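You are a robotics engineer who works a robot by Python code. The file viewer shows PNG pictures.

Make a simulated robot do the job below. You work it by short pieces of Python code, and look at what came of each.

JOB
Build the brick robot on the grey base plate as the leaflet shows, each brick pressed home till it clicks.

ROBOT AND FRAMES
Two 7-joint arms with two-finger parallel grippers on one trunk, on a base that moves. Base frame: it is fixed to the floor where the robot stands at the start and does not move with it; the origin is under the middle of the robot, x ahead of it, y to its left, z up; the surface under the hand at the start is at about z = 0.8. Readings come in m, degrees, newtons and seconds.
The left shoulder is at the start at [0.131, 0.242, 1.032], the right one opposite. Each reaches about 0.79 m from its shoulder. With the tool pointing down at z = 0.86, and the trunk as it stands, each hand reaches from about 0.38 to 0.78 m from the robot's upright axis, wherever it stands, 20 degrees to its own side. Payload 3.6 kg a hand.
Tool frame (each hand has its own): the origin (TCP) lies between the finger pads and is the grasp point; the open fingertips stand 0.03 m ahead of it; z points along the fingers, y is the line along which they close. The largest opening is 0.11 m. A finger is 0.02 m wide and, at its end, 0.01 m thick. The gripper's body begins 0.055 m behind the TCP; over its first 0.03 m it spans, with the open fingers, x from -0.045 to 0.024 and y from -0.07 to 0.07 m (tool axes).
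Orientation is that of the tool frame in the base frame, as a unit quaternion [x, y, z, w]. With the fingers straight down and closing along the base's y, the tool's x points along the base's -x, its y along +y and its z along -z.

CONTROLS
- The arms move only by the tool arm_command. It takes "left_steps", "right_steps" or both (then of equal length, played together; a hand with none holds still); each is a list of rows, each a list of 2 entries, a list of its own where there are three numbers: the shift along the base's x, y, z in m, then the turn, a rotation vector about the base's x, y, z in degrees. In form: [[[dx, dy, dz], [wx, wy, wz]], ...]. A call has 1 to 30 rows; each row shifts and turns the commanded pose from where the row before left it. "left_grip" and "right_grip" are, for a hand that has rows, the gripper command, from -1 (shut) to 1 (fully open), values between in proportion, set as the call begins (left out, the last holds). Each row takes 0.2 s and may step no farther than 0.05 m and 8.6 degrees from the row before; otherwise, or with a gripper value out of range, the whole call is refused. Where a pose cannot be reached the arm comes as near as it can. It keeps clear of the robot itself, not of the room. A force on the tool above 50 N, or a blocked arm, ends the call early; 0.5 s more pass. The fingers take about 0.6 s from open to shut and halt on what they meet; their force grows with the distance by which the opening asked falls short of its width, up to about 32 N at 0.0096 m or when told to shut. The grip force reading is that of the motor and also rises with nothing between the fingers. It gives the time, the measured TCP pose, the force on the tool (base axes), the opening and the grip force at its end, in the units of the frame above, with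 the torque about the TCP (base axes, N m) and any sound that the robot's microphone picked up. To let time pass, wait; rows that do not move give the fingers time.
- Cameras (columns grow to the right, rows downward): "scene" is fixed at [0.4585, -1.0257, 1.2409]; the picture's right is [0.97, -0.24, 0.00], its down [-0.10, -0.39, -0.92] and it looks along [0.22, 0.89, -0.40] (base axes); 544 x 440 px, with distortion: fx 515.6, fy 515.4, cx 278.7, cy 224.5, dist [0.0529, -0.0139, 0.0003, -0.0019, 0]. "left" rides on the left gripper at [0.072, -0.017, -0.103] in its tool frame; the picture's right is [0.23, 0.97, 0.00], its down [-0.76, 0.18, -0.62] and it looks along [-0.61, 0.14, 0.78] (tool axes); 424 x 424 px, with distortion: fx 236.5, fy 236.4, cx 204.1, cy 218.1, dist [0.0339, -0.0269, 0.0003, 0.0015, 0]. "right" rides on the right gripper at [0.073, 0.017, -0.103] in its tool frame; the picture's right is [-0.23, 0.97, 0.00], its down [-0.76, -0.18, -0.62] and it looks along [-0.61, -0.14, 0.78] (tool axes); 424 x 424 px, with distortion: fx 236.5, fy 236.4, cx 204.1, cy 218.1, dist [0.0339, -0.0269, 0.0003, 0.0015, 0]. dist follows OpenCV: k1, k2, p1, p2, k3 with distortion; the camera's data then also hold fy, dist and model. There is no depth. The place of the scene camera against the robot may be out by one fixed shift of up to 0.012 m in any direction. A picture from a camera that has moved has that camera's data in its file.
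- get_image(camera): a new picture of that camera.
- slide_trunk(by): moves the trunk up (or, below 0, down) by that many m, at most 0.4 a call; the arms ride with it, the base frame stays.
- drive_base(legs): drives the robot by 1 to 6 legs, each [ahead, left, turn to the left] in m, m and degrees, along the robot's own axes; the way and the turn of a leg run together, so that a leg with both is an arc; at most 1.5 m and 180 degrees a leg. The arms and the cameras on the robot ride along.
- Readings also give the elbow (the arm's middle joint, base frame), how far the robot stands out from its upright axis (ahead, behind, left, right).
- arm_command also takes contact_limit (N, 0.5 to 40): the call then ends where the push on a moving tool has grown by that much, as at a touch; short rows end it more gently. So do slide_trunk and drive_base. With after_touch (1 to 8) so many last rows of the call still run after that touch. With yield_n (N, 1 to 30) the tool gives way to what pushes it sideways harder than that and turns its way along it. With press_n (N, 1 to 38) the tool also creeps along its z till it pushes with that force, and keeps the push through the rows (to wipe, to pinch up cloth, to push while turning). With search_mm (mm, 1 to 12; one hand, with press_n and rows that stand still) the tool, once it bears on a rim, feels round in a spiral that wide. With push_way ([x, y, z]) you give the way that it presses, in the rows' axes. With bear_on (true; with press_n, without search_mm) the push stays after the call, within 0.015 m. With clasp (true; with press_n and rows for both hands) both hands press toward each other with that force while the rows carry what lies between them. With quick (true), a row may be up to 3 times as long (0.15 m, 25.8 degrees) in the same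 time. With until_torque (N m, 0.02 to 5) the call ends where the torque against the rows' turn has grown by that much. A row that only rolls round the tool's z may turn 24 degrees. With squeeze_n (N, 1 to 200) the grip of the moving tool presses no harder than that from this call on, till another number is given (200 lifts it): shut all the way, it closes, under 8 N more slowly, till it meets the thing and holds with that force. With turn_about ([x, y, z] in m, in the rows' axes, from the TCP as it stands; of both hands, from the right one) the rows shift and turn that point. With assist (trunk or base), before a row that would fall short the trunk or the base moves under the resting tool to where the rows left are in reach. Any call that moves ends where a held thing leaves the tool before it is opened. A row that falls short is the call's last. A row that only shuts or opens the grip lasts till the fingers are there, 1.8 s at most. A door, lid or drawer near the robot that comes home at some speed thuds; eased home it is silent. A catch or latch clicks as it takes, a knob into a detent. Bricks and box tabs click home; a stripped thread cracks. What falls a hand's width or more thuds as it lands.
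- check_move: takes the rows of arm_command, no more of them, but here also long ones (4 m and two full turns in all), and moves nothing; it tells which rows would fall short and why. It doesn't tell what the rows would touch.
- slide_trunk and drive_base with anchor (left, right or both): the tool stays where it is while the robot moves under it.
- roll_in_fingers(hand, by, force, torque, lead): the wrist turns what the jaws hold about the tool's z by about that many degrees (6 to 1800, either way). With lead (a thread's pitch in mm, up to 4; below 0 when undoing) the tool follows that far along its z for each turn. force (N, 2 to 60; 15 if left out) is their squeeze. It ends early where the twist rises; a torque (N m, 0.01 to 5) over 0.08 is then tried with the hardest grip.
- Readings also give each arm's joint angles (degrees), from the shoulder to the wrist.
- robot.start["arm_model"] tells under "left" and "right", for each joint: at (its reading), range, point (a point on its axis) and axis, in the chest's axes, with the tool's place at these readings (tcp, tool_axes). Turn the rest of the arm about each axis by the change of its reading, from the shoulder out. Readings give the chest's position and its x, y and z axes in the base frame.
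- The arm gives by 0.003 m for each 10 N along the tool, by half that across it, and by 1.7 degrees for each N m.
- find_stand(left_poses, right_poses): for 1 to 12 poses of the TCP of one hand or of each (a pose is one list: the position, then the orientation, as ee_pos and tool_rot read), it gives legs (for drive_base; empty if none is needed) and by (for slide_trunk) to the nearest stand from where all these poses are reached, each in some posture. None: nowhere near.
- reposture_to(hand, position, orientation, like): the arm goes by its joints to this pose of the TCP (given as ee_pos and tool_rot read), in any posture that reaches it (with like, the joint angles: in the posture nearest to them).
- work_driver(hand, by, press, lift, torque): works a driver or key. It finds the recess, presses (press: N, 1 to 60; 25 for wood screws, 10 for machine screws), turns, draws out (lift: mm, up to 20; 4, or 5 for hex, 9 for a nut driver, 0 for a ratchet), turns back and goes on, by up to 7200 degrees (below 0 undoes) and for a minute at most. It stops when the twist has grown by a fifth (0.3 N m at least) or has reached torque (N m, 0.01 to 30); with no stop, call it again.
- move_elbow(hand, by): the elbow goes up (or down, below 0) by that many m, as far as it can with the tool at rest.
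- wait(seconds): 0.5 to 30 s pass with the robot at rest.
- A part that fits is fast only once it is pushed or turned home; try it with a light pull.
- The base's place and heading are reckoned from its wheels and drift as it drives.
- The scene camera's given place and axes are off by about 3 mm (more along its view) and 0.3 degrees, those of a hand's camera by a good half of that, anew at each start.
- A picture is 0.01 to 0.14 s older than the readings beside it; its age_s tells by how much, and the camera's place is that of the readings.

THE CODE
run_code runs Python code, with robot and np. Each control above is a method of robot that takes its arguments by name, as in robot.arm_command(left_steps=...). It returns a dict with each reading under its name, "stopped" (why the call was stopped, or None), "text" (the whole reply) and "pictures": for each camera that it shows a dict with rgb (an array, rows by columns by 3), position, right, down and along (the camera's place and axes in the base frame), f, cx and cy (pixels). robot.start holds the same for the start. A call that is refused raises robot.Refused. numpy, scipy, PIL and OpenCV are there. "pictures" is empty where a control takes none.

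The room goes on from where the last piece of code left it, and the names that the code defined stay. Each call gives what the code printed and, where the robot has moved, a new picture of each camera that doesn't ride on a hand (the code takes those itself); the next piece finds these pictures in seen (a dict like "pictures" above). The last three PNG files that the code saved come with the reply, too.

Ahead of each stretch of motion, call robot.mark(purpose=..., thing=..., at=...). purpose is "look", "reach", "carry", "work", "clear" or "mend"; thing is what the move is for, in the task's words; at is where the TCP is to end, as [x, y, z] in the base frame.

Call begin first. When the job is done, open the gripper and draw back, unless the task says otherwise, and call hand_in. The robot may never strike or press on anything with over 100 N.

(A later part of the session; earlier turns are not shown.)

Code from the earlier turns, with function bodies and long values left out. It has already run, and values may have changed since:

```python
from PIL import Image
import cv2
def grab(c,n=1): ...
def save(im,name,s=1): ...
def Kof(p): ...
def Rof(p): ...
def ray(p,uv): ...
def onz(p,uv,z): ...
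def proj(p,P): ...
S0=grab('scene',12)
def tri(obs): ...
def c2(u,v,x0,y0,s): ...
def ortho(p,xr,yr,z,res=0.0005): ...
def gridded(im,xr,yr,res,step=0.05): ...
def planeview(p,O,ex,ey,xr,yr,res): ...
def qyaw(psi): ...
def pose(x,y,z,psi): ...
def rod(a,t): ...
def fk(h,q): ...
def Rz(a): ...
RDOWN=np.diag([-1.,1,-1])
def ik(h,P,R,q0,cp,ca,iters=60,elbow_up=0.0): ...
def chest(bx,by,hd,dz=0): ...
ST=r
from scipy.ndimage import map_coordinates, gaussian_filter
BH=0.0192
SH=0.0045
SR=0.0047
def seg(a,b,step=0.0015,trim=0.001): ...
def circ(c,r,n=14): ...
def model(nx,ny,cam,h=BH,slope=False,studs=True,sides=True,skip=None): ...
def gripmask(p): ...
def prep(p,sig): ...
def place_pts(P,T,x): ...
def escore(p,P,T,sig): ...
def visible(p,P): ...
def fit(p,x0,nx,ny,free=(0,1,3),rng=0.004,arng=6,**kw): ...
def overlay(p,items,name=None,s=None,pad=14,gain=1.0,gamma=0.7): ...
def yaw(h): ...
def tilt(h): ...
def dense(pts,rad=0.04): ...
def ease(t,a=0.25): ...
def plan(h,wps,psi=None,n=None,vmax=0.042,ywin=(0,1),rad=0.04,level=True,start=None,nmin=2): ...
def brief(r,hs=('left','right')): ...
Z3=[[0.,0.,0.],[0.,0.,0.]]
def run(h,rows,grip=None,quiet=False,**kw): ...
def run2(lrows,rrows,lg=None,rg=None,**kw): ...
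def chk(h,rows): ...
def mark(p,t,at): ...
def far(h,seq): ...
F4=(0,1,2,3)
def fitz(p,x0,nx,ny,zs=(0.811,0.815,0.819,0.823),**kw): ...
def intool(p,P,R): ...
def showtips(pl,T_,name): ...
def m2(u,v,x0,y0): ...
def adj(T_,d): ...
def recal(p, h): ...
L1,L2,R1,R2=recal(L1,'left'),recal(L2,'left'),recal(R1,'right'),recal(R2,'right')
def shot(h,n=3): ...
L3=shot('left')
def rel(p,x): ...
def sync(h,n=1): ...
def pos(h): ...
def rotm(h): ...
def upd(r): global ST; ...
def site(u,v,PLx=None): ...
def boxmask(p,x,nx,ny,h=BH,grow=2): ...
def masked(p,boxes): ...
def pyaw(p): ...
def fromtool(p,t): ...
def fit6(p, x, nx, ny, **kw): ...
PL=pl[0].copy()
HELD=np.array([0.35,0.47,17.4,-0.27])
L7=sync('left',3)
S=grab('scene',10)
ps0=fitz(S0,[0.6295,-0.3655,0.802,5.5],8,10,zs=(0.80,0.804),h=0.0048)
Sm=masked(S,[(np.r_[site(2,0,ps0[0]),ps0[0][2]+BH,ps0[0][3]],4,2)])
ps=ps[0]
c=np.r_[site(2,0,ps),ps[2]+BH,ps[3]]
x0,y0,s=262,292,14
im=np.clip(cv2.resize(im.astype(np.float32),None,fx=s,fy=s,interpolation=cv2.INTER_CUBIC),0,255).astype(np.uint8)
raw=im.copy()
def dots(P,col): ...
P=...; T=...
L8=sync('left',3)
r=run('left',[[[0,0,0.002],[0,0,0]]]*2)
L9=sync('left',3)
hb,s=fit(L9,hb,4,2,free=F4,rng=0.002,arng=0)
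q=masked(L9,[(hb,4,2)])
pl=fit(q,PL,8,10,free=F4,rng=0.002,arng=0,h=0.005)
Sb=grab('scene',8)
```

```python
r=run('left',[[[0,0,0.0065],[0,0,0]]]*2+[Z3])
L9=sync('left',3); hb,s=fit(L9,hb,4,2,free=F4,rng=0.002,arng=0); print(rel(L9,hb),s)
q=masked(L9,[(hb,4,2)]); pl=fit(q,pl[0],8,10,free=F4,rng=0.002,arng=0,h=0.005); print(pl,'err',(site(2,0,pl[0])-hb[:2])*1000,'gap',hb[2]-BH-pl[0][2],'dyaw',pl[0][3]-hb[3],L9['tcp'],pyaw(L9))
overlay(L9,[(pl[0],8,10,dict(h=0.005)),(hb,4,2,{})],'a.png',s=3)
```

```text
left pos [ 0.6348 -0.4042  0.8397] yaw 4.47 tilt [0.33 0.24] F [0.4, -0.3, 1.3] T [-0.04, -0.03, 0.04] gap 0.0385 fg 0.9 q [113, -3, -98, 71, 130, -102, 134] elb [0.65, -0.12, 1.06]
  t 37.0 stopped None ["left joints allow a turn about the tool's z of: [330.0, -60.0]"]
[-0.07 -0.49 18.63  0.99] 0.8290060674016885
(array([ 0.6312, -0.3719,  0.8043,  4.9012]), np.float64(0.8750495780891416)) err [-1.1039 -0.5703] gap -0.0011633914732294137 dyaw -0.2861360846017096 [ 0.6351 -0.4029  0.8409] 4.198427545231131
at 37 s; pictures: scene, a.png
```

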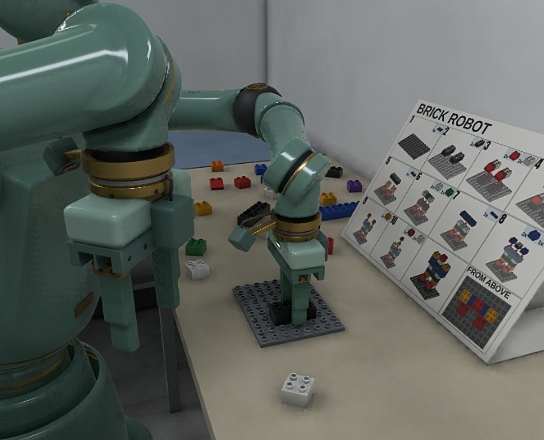

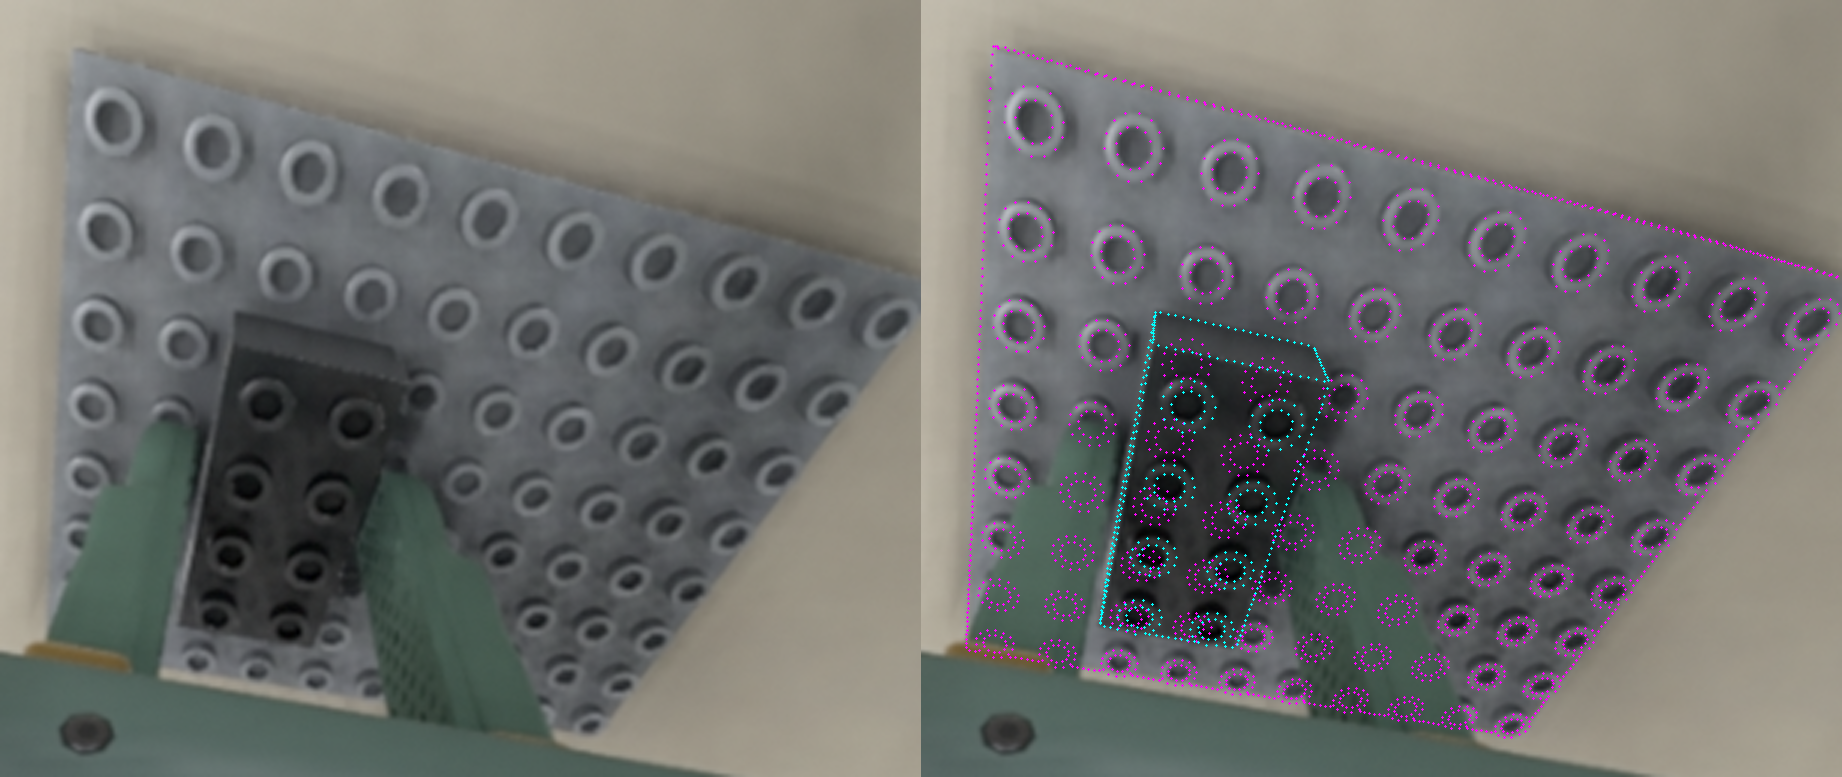

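```python
def status(h,nx,ny,hb0,u,v,layer,name=None,others=()):
    global PLn
    p=sync(h,3); hb,s=fit(p,hb0,nx,ny,free=F4,rng=0.002,arng=0)
    q=masked(p,[(hb,nx,ny)]+list(others)); PLn,s2=fit(q,PLn,8,10,free=F4,rng=0.002,arng=0,h=0.005)
    print('in tool',rel(p,hb),'%.2f'%s,'plate',PLn,'%.2f'%s2,'err',((site(u,v,PLn)-hb[:2])*1000).round(2),'gap %.2f'%(1000*(hb[2]-BH*(layer+1)-PLn[2])),'tcp',p['tcp'],'%.2f'%pyaw(p))
    if name: overlay(p,[(PLn,8,10,dict(h=0.005)),(hb,nx,ny,{})],name,s=3)
    return p,hb
PLn=pl[0]
run('left',[[[0,-0.0003,0.002],[0,0,0.4]],[[0,-0.0002,0.0015],[0,0,0.35]]])
run('left',[Z3],grip=-1)
p,hb=status('left',4,2,hb,2,0,0)
mark('work','black 2x4 brick',pos('left')-[0,0,0.001])
r=run('left',[Z3]*5,press_n=25); print(r['left_mean force'])
p,hb=status('left',4,2,hb,2,0,0,'a.png')
```

```text
left pos [ 0.6344 -0.4042  0.8432] yaw 5.04 tilt [0.45 0.25] F [-0.2, -0.2, -0.2] T [0.0, 0.0, 0.0] gap 0.0384 fg 0.1 q [114, -3, -98, 71, 130, -102, 135] elb [0.65, -0.12, 1.06]
  t 37.8 stopped None ["left joints allow a turn about the tool's z of: [330.0, -60.0]"]
left pos [ 0.6343 -0.4038  0.843 ] yaw 5.04 tilt [0.45 0.25] F [0.8, -0.1, 1.2] T [-0.03, 0.0, 0.0] gap 0.0304 fg 32.0 q [114, -3, -98, 71, 130, -102, 135] elb [0.65, -0.12, 1.06]
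  t 38.5 stopped None ["left joints allow a turn about the tool's z of: [330.0, -60.0]"]
in tool [ 0.    0.34 20.17 -0.2 ] 0.79 plate [ 0.6318 -0.3708  0.8047  4.8832] 0.85 err [-0.7 -0.1] gap -0.41 tcp [ 0.6354 -0.4031  0.8436] 4.91
left pos [ 0.6366 -0.4033  0.8424] yaw 5.04 tilt [0.22 0.12] F [2.2, 2.2, 24.0] T [0.13, 0.0, -0.03] gap 0.0304 fg 31.9 q [114, -3, -98, 71, 130, -102, 135] elb [0.65, -0.12, 1.06]
  t 39.6 stopped None ["left joints allow a turn about the tool's z of: [330.0, -60.0]", 'heard: click']
[1.8, 1.26, 18.39]
in tool [ 0.09  0.3  19.93 -0.25] 0.77 plate [ 0.6327 -0.37    0.8041  4.9465] 0.85 err [-0.53 -0.1 ] gap -1.00 tcp [ 0.6361 -0.4022  0.8422] 5.03
at 40 s; pictures: scene, a.png
```

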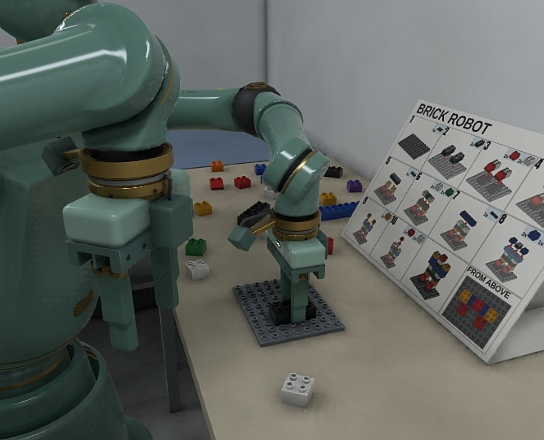

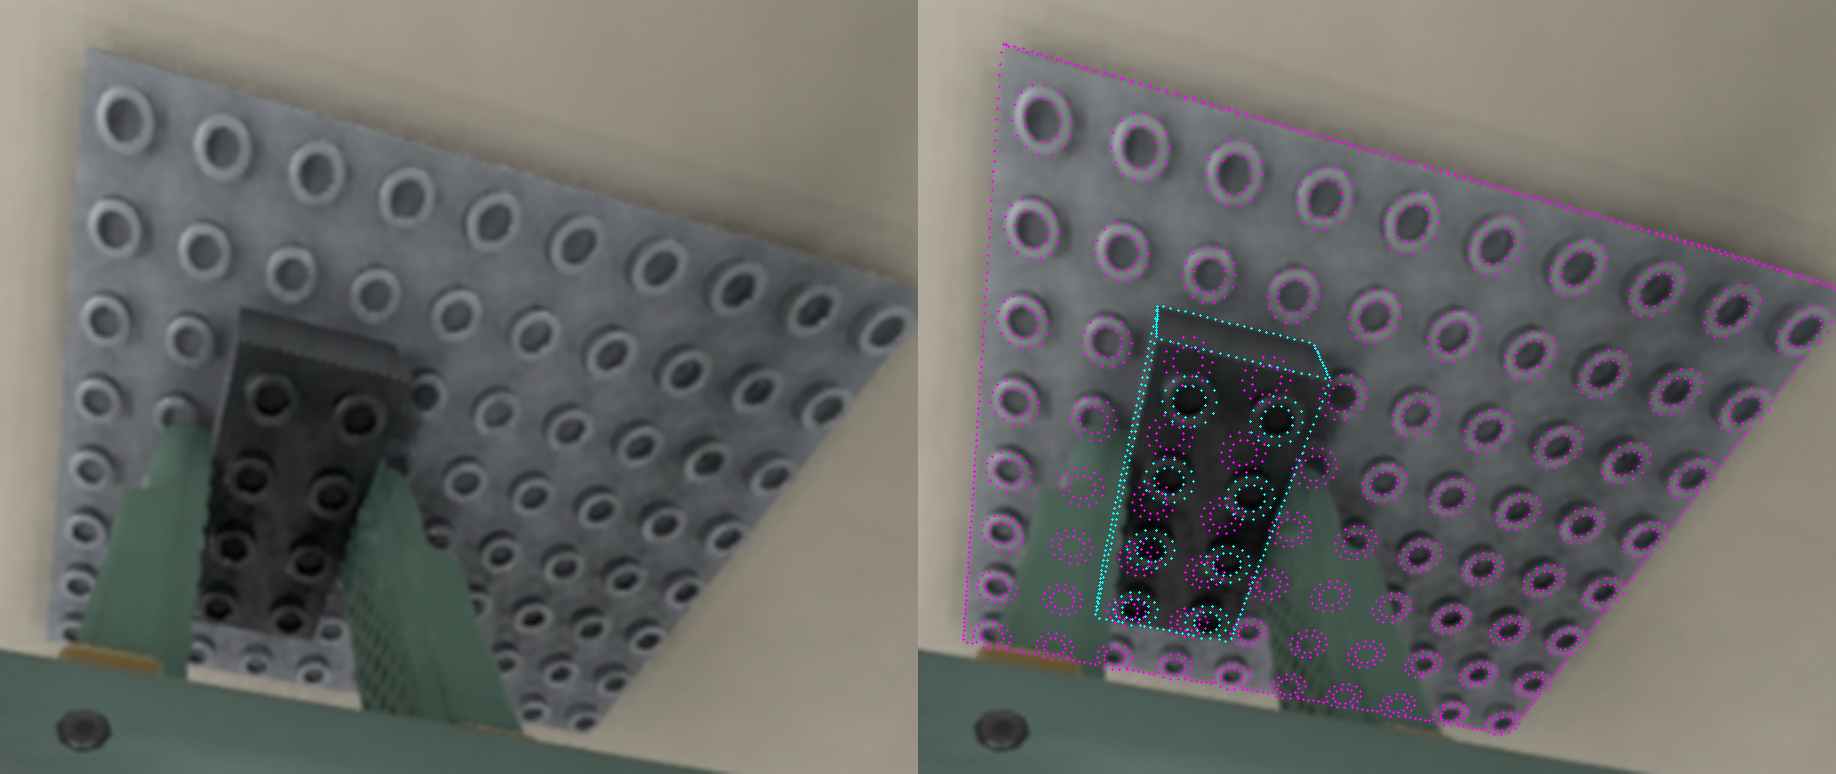

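```python
PL=PLn.copy()
# scene camera: shift so that it agrees with the hand cameras
ed=[c2(*q,140,140,5) for q in [(932,78),(1040,150),(1135,207)]]
E=onz(S0,ed,0.80); print('table edge at wall',E)
print('L1 edge',onz(L1,[c2(748,522,0,0,2),c2(846,504,0,0,2)],0.798))
BR={}
guess={'K24b':(0.905,0.232,-39,4,2),'O2':(0.853,0.345,20,2,2),'O1':(0.622,0.34,0,2,2),'B1':(0.733,0.222,-20,2,2),'B2':(0.735,0.295,0,2,2),'R22':(0.667,0.20,20,2,2),'K22':(0.485,0.26,0,2,2),'Y1':(0.55,0.043,10,2,2),'Y2':(0.835,0.04,-15,2,2),'W4':(0.725,0.115,28,2,2),'W5':(0.80,0.13,45,2,2),'G':(0.517,-0.143,-15,2,2),'W2':(0.511,-0.228,17,2,2),'W3':(0.663,-0.10,27,2,2),'K26':(0.655,-0.005,50,6,2),'P':(0.925,0.10,0,2,2)}
ims=[]
for k,(x,y,a,nx,ny) in guess.items():
    best=max([fit(S0,[x,y+dy,0.8205,a],nx,ny,rng=0.005,arng=12) for dy in(-0.008,0.002,0.012)],key=lambda o:o[1]); BR[k]=best[0]; print(k,best[0],round(best[1],2))
overlay(S0,[(BR[k],guess[k][3],2,dict(studs=False)) for k in BR],'a.png',s=5)
im=np.array(Image.open('a.png')); Image.fromarray(im[:,im.shape[1]//2:]).save('a.png')
```

```text
table edge at wall [[0.9659 0.4181 0.8   ]
 [0.9781 0.2673 0.8   ]
 [0.9912 0.1634 0.8   ]]
L1 edge [[0.9939 0.193  0.798 ]
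 [0.9856 0.2792 0.798 ]]
K24b [  0.9118   0.233    0.8205 -35.6633] 1.05
O2 [0.8592 0.3495 0.8205 9.7695] 0.83
O1 [ 0.6233  0.3496  0.8205 -4.9482] 0.84
B1 [  0.7376   0.2179   0.8205 -27.2177] 0.77
B2 [ 0.7349  0.2935  0.8205 -4.6477] 0.92
R22 [ 0.6677  0.2013  0.8205 14.7581] 0.92
K22 [ 0.4847  0.2699  0.8205 -1.3649] 1.09
Y1 [ 0.5505  0.0461  0.8205 14.1785] 0.8
Y2 [ 0.8386  0.0339  0.8205 -6.6657] 0.76
W4 [ 0.717   0.1302  0.8205 49.3382] 0.51
W5 [ 0.7977  0.1149  0.8205 42.4145] 0.45
G [  0.517   -0.1445   0.8205 -20.829 ] 0.88
W2 [ 0.5099 -0.231   0.8205 16.3841] 0.55
W3 [ 0.6618 -0.1049  0.8205 29.6699] 0.48
K26 [ 0.6549 -0.0102  0.8205 51.7079] 0.95
P [ 0.9316  0.1052  0.8205 -9.6866] 0.89
at 40 s; pictures: a.png
```

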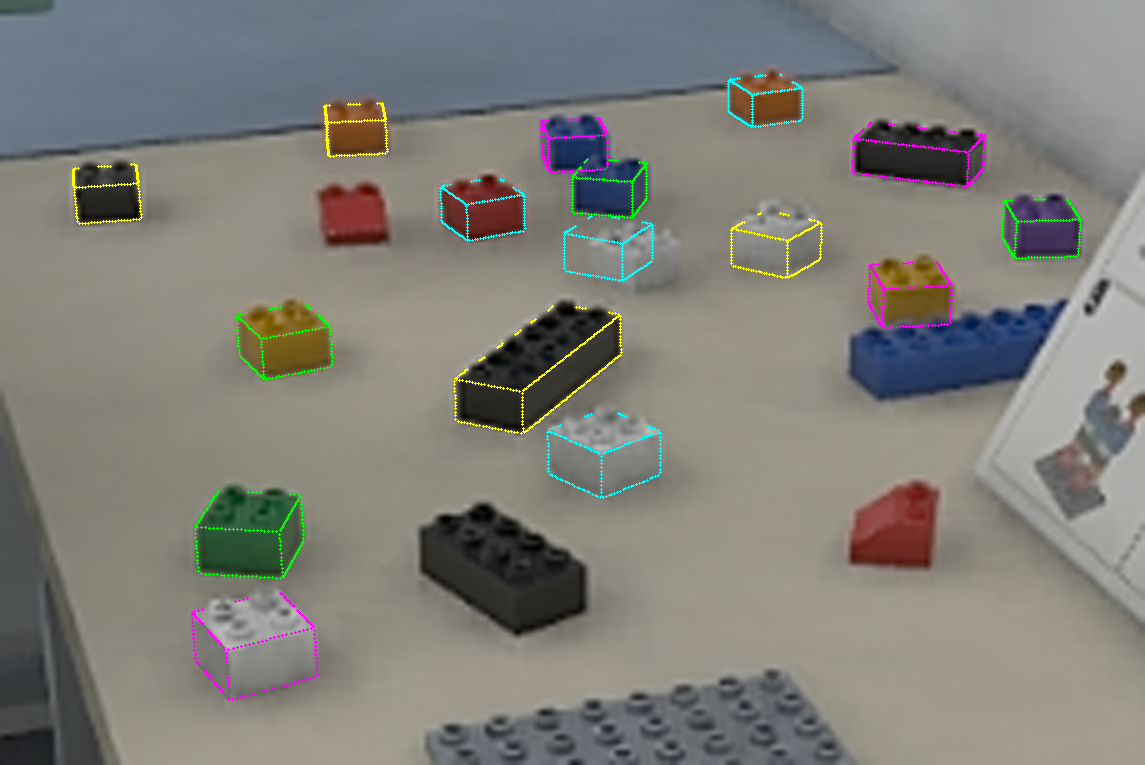

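```python
print('skirting R2',onz(R2,[c2(412,497,0,0,2),c2(455,458,0,0,2),c2(468,466,0,0,2),c2(435,495,0,0,2),c2(0,440,0,0,2),c2(0,475,0,0,2)],0.0))
print('skirting R2 z=.08',onz(R2,[c2(412,497,0,0,2),c2(455,458,0,0,2),c2(468,466,0,0,2),c2(435,495,0,0,2),c2(0,440,0,0,2),c2(0,475,0,0,2)],0.08))
S=grab('scene',4); sync('right'); sync('left')
def drawtool(S,h,x0,y0,w,hh,s):
    im=np.clip(cv2.resize((S['rgb'][y0:y0+hh,x0:x0+w]*1.3).astype(np.float32),None,fx=s,fy=s,interpolation=cv2.INTER_CUBIC),0,255).astype(np.uint8)
    V=np.array([[x,y,z] for z in(-0.055,-0.085) for x,y in((-0.045,-0.07),(0.024,-0.07),(0.024,0.07),(-0.045,0.07))])
    uv=(proj(S,V@rotm(h).T+pos(h))-[x0,y0]+.5)*s
    for i in range(4):
        for a,b in((i,(i+1)%4),(i+4,(i+1)%4+4),(i,i+4)): cv2.line(im,tuple(uv[a].astype(int)),tuple(uv[b].astype(int)),(255,0,0),1)
    return im
Image.fromarray(drawtool(S,'right',30,100,200,270,4)).save('a.png')
Image.fromarray(drawtool(S,'left',210,130,140,200,5)).save('b.png')
save(S0['rgb'][90:200,250:400]*1.6,'c.png',7)
```

```text
skirting R2 [[ 1.1846 -1.3763  0.    ]
 [ 1.1614 -1.1616  0.    ]
 [ 1.2152 -1.1561  0.    ]
 [ 1.2329 -1.3172  0.    ]
 [ 0.1323 -2.0449  0.    ]
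 [ 0.1757 -2.1992  0.    ]]
skirting R2 z=.08 [[ 1.1269 -1.3176  0.08  ]
 [ 1.1054 -1.1185  0.08  ]
 [ 1.1553 -1.1134  0.08  ]
 [ 1.1717 -1.2628  0.08  ]
 [ 0.151  -1.9376  0.08  ]
 [ 0.1913 -2.0807  0.08  ]]
at 40 s; pictures: a.png, b.png, c.png
```

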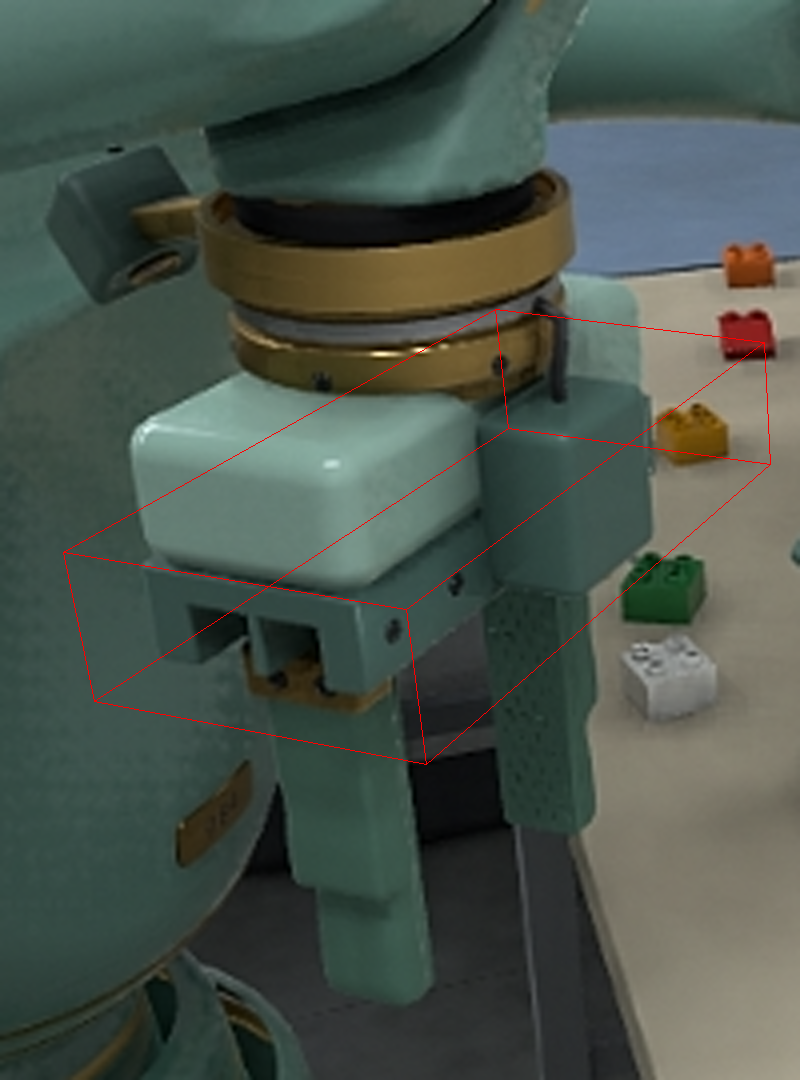

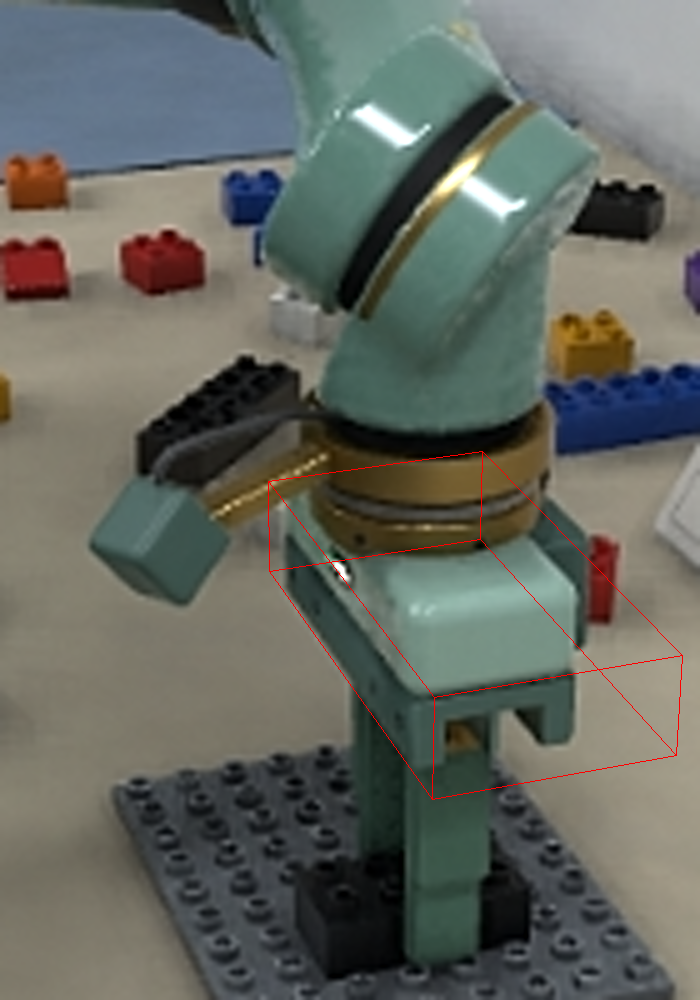

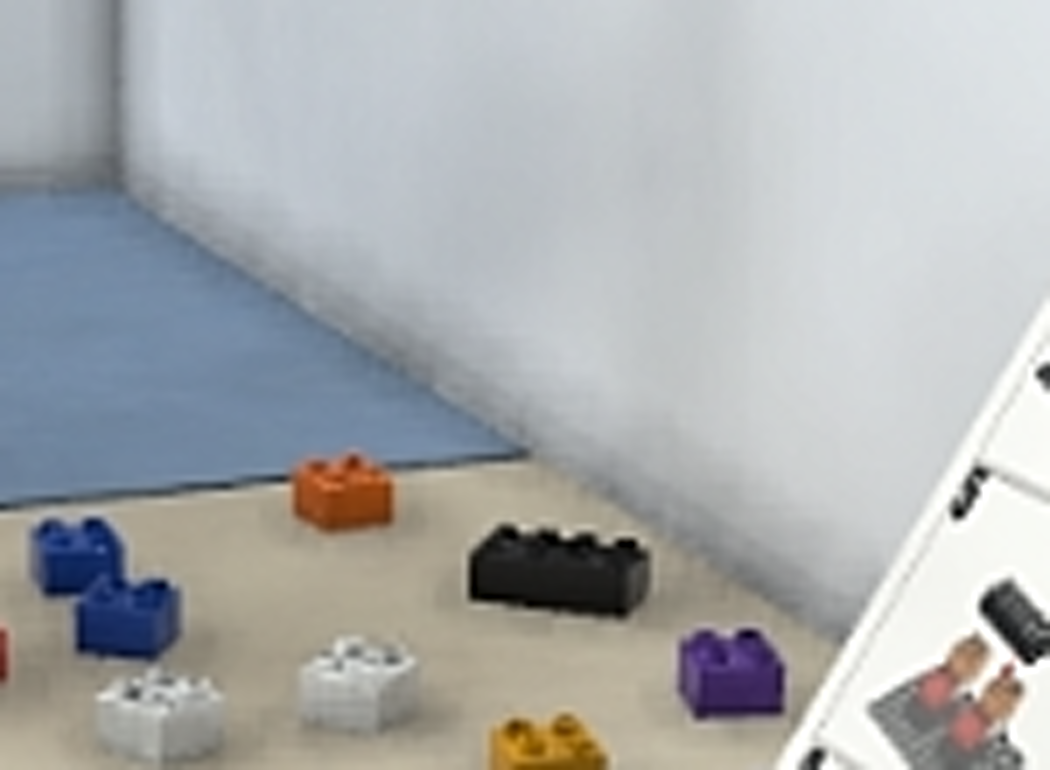

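```python
def letgo(h,thing,to,c=0.00042,g=0.0):
    mark('clear',thing,to)
    F=ST[h+'_contact_force'][2]
    r=run(h,[[[0,0,max(0,(F-1.5))*c/2],[0,0,0]]]*2,quiet=True); print('eased',r[h+'_contact_force'],[l for l in r['text'].split('\n') if 'heard' in l])
    r=run(h,[Z3],grip=g,quiet=True); print('opened',r[h+'_contact_force'],r[h+'_finger_gap'],[l for l in r['text'].split('\n') if 'heard' in l])
    return sync(h,3)
p=letgo('left','black 2x4 brick',pos('left')+[0,0,0.06])
p,hb=status('left',4,2,hb,2,0,0)
PL=PLn.copy()
p0=pos('left'); tgt=[0.905,0.233,0.906]
mark('reach','black 2x4 brick',[0.912,0.233,0.836])
rows=plan('left',[[p0[0],p0[1],0.92],[0.74,-0.08,0.93],tgt],-36,ywin=(0.15,0.9),rad=0.06,level=False); print(len(rows)); chk('left',rows)
run('left',rows)
p=sync('left',3); save(p['rgb'],'a.png',2)
x,s=fit(p,[0.912,0.233,0.817,-35.7],4,2,rng=0.008); b=fitz(p,x,4,2,zs=(0.813,0.817,0.821)); print(b,p['tcp'],rel(p,b[0])); overlay(p,[(b[0],4,2,{})],'b.png')
```

```text
eased [1.6, -1.3, 2.6] []
opened [0.7, 0.1, 0.7] 0.0553 []
in tool [ 0.06  0.02 18.53  0.06] 0.76 plate [ 0.6317 -0.3701  0.8053  4.7987] 0.83 err [-0.69 -0.26] gap -1.22 tcp [ 0.6352 -0.4019  0.8418] 4.95
24
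every row is in reach
left pos [0.9059 0.232  0.9049] yaw -35.64 tilt [0.72 0.01] F [0.2, -0.3, 0.3] T [-0.02, 0.02, -0.02] gap 0.0553 fg 0.0 q [109, 71, -77, 59, 128, -128, 22] elb [0.62, 0.26, 1.04]
  t 46.7 stopped None ["left joints allow a turn about the tool's z of: [200.0, -150.0]"]
(array([  0.914 ,   0.2362,   0.8143, -35.8377]), np.float64(0.7850590156457017)) [0.9063 0.2315 0.904 ] [-4.03  7.29 89.72 -0.12]
at 47 s; pictures: scene, a.png, b.png
```

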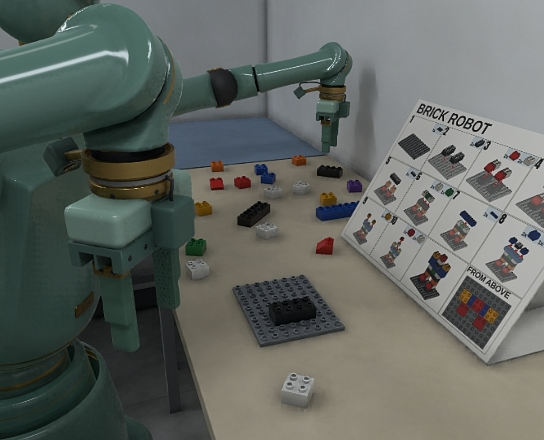

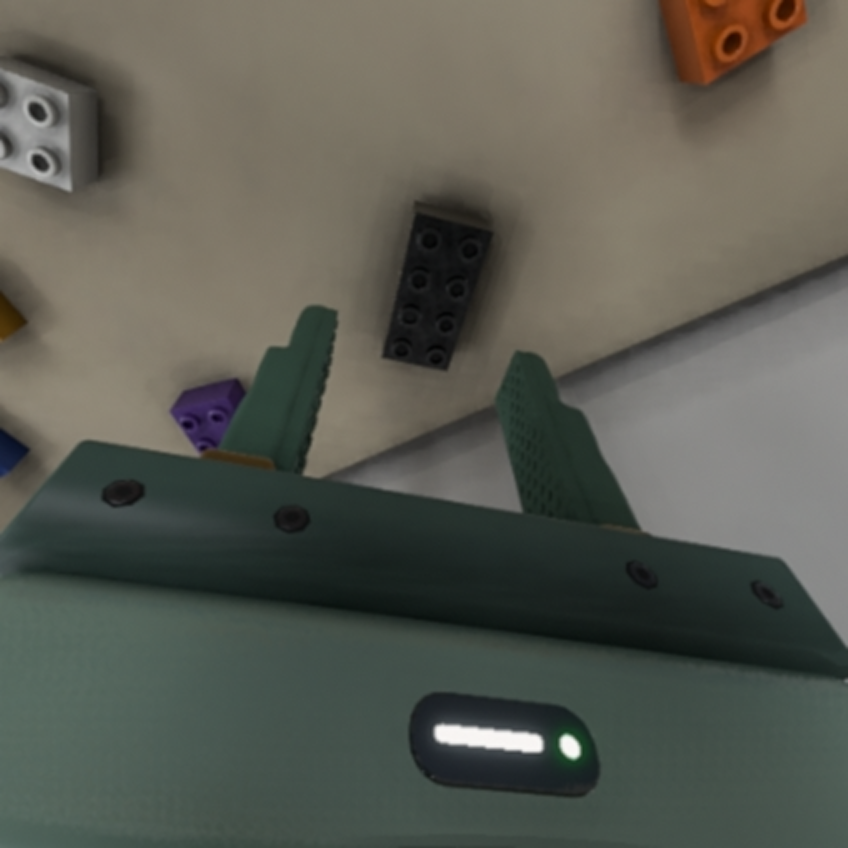

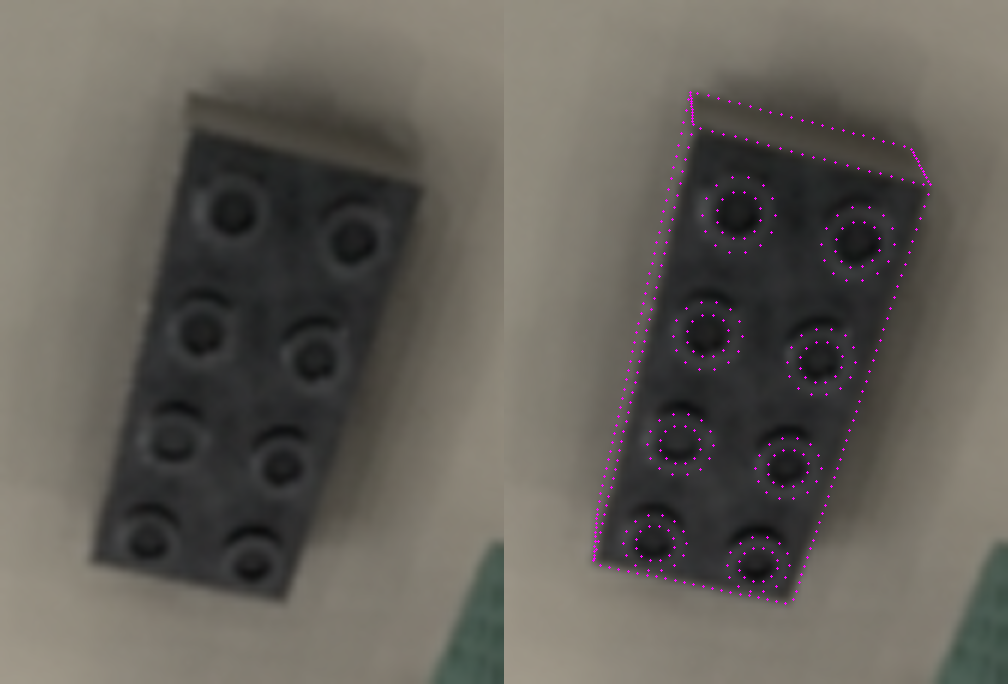

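```python
def prep(p,sig):
    key=('g2',sig)
    if key not in p:
        im=p['rgb'].astype(np.float32); w=0.5/np.sqrt(gaussian_filter(im.mean(2),5)+4)
        p[key]=[(w*gaussian_filter(im[...,c],sig,order=(0,1)),w*gaussian_filter(im[...,c],sig,order=(1,0))) for c in range(3)]
    if 'mask' not in p: p['mask']=gripmask(p)
    return p[key]
PH=p
for nm,pp,x0,nx in [('L2',L2,[0.605,-0.1965,0.8155,-66.2],4),('L3',L3,[0.6056,-0.1965,0.8159,-66.3],4),('W3',L2,[0.664,-0.1028,0.816,26.7],2),('W2',L2,[0.511,-0.233,0.815,17.6],2),('far',PH,b[0],4),('L7',L7,fromtool(L7,HELD),4),('L9',L9,fromtool(L9,[0,-0.4,18.5,1]),4)]:
    x,s=fit(pp,x0,nx,2,free=F4,rng=0); print(nm,x,rel(pp,x),round(s,2))
    if nm in('L7','L9'):
        q=masked(pp,[(x,4,2)]); y,s=fit(q,PL,8,10,free=F4,rng=0.004,arng=0,h=0.005); print('   plate',y,(site(2,0,y)-x[:2])*1000,(x[2]-BH-y[2])*1000)
```

```text
L2 [  0.6049  -0.1964   0.8155 -66.2124] [-8.65 -4.4  91.08 -0.04] 0.76
L3 [  0.6056  -0.1965   0.816  -66.3775] [ 0.21  0.52 16.94 -0.11] 0.78
W3 [ 0.6642 -0.1028  0.8159 26.8099] [52.98 87.73 90.67  2.98] 0.88
W2 [ 0.5107 -0.2329  0.8152 17.6217] [  -3.99 -105.27   91.21   -6.21] 0.91
far [  0.9138   0.2363   0.8147 -35.6125] [-3.87  7.27 89.3   0.1 ] 0.76
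L7 [ 0.6321 -0.4027  0.8239  4.8766] [ 0.35  0.38 17.74 -0.11] 0.76
   plate [ 0.6285 -0.371   0.8053  4.9675] [-0.8257 -0.1898] -0.6706903033685263
L9 [ 0.6353 -0.4031  0.822   5.0632] [-0.27 -0.32 18.93  0.86] 0.82
   plate [ 0.6312 -0.3719  0.8043  4.9054] [-1.2852 -0.7555] -1.4786391891953299
at 47 s; pictures: none, as the robot has not moved
```

```python
GZ=0.0203
def lvl(h): return bool(np.linalg.norm(tilt(h)[:2])>0.3)
def descend(h,x,psi,nx,ny,gz=None,name='b.png',**kw):
    """from the hover straight to the grasp; x = brick pose, psi = tool yaw"""
    gz=GZ if gz is None else gz
    off=Rz(psi)@RDOWN@np.array([0,YOFF[h],0]); t=np.array([x[0],x[1],x[2]+gz])-off; p0=pos(h)
    rows=plan(h,[[t[0],t[1],t[2]+0.55*(p0[2]-t[2])],t],psi,n=5,ywin=(0,0.7),level=lvl(h))
    r=run(h,rows)
    p=sync(h,3); y,s=fit(p,x,nx,ny,free=F4,rng=0.002,arng=0,**kw); print('at grasp',y,rel(p,y),round(s,2))
    if name: overlay(p,[(y,nx,ny,kw)],name)
    return p,y
def close(h,y,nx,ny,**kw):
    r=run(h,[Z3],grip=-1,quiet=True); p=sync(h,3)
    t=rel(p,y); t[1]=YOFF[h]*1000; k=y[3]-pyaw(p)-t[3]
    y,s=fit(p,fromtool(p,np.r_[t[:3],k]),nx,ny,free=F4,rng=0.001,arng=0,**kw); t=rel(p,y)
    print('held',t,round(s,2),'gap',r[h+'_finger_gap'],'F',r[h+'_contact_force']); t[3]+=np.round(k/90)*90
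    return t
YOFF={'left':0.00035,'right':0.0}
x=fit(PH,b[0],4,2,free=F4,rng=0)[0]; x[2]+=0.0005
p,y=descend('left',x,x[3],4,2)
t=rel(p,y)
if abs(t[0])<2.5 and abs(t[1])<3 and 19.2<t[2]<22:
    HELD=close('left',y,4,2)
    t=site(-2,0); p0=pos('left'); zs=PL[2]+BH+HELD[2]/1000
    mark('carry','black 2x4 brick',[*t,zs])
    rows=plan('left',[[p0[0]-0.003,p0[1],0.91],[0.74,-0.06,0.915],[*t,0.90],[*t,zs+0.022]],PL[3],ywin=(0.15,0.9),rad=0.05,level=False)
    run('left',rows)
    p,hb=status('left',4,2,fromtool(sync('left'),HELD),-2,0,0,'a.png',others=[(np.r_[site(2,0),PL[2]+BH,PL[3]],4,2)])
```

```text
left pos [0.912  0.235  0.8368] yaw -35.64 tilt [0.11 0.33] F [-0.4, 0.3, 0.3] T [-0.01, 0.03, -0.02] gap 0.0553 fg 0.1 q [99, 70, -76, 56, 122, -114, 12] elb [0.62, 0.26, 1.01]
  t 48.3 stopped None ["left joints allow a turn about the tool's z of: [190.0, -160.0]"]
at grasp [  0.9135   0.2367   0.8168 -35.9981] [ 0.42  0.74 21.31 -0.23] 0.84
held [ 1.18  0.34 21.47 -0.42] 0.84 gap 0.0301 F [0.5, 0.4, 1.0]
left pos [ 0.6269 -0.3383  0.8664] yaw 4.70 tilt [-0.23 -0.01] F [-0.2, 0.3, -0.2] T [0.01, -0.02, 0.02] gap 0.0301 fg 32.1 q [117, 10, -96, 92, 130, -103, 143] elb [0.68, -0.05, 1.08]
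  t 54.1 stopped None ["left joints allow a turn about the tool's z of: [350.0, -70.0]"]
in tool [ 0.64  0.45 22.19 -0.53] 0.83 plate [ 0.6315 -0.3711  0.8022  4.9665] 0.84 err [ 3.51 -2.46] gap 22.53 tcp [ 0.6259 -0.3371  0.8661] 4.61
at 54 s; pictures: scene, b.png, a.png
```

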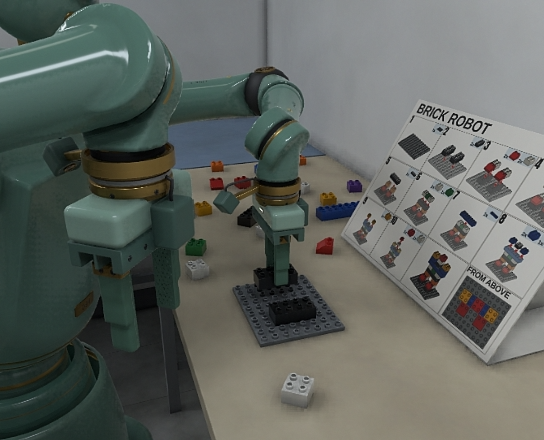

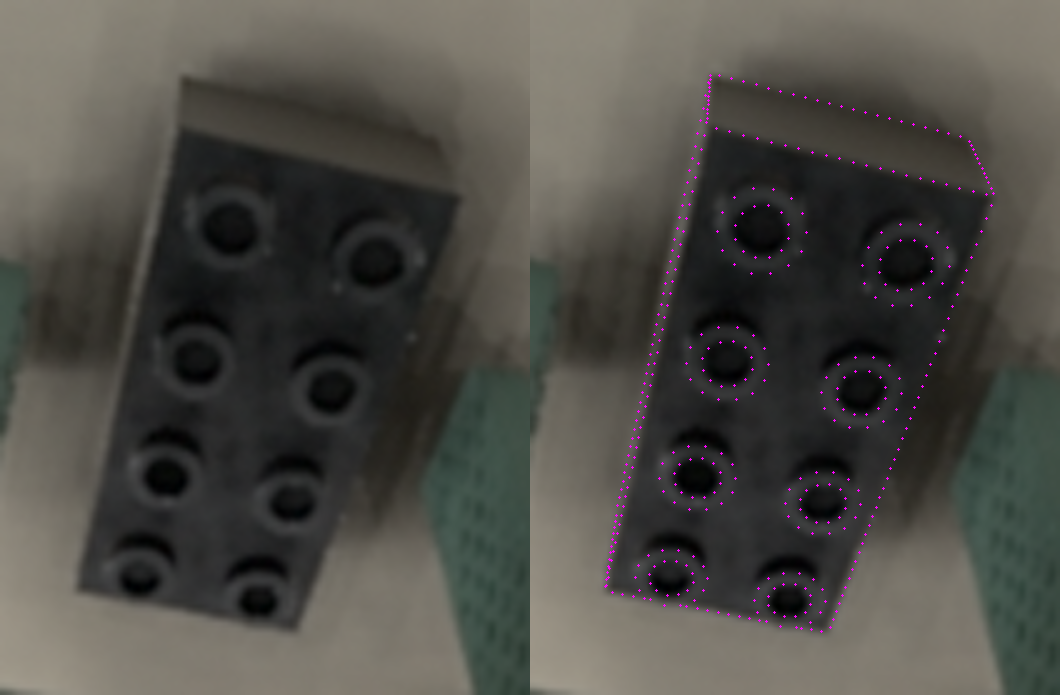

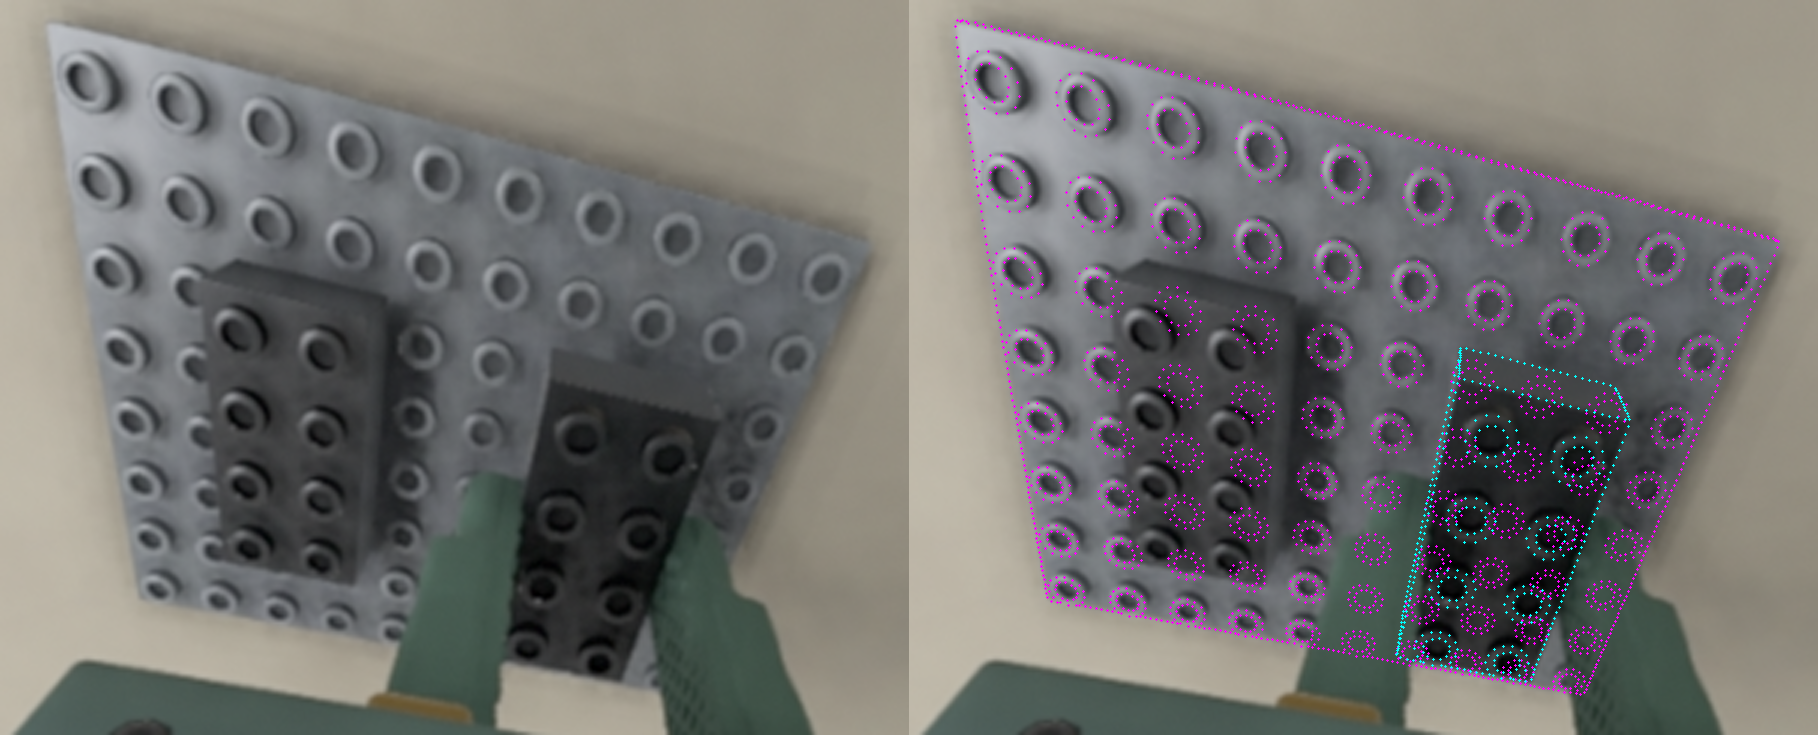

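```python
def heard(r): return [l for l in r['text'].split('\n') if 'heard' in l or 'first touch' in l]
oth=[(np.r_[site(2,0),PL[2]+BH,PL[3]],4,2)]
p0=pos('left'); d=np.array([0.0039,-0.0024])
run('left',plan('left',[p0+[*d,-0.009],p0+[*d,-0.0165]],yaw('left')+PLn[3]-hb[3],n=3,level=False))
p,hb=status('left',4,2,fromtool(sync('left'),HELD),-2,0,0,None,others=oth)
e=site(-2,0,PLn)-hb[:2]+[0.0005,0.0001]; print(e)
if np.linalg.norm(e)<0.0013:
    mark('work','black 2x4 brick',pos('left')+[*e,-0.007])
    r=run('left',[[[float(e[0]),float(e[1]),0],[0,0,0]]]+[Z3]*6,press_n=25); print(r['left_mean force'])
    p,hb=status('left',4,2,fromtool(sync('left'),HELD),-2,0,0,'a.png',others=oth)
```

```text
left pos [ 0.6301 -0.3396  0.8491] yaw 5.73 tilt [-0.12  0.11] F [-0.6, 0.6, -0.4] T [-0.01, 0.0, 0.02] gap 0.0301 fg 32.6 q [115, 10, -96, 91, 128, -102, 143] elb [0.68, -0.05, 1.06]
  t 55.2 stopped None ["left joints allow a turn about the tool's z of: [350.0, -70.0]"]
in tool [ 1.22  0.19 21.28 -0.37] 0.74 plate [ 0.6319 -0.3702  0.8045  4.953 ] 0.85 err [-0.71 -0.19] gap 5.13 tcp [ 0.6311 -0.3382  0.8501] 5.64
[-0.0002 -0.0001]
left pos [ 0.6322 -0.3405  0.844 ] yaw 5.73 tilt [-0.33 -0.25] F [2.1, 3.0, 24.5] T [0.16, 0.09, 0.0] gap 0.0301 fg 32.7 q [114, 10, -97, 91, 127, -101, 142] elb [0.68, -0.06, 1.06]
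  t 56.7 stopped None ["left joints allow a turn about the tool's z of: [350.0, -70.0]", 'heard: click']
[1.95, 1.83, 19.15]
in tool [ 0.98  0.33 21.58 -0.24] 0.77 plate [ 0.6337 -0.3722  0.8033  5.3915] 0.86 err [-0.3  -0.18] gap -0.40 tcp [ 0.6319 -0.3403  0.8436] 5.58
at 57 s; pictures: scene
```

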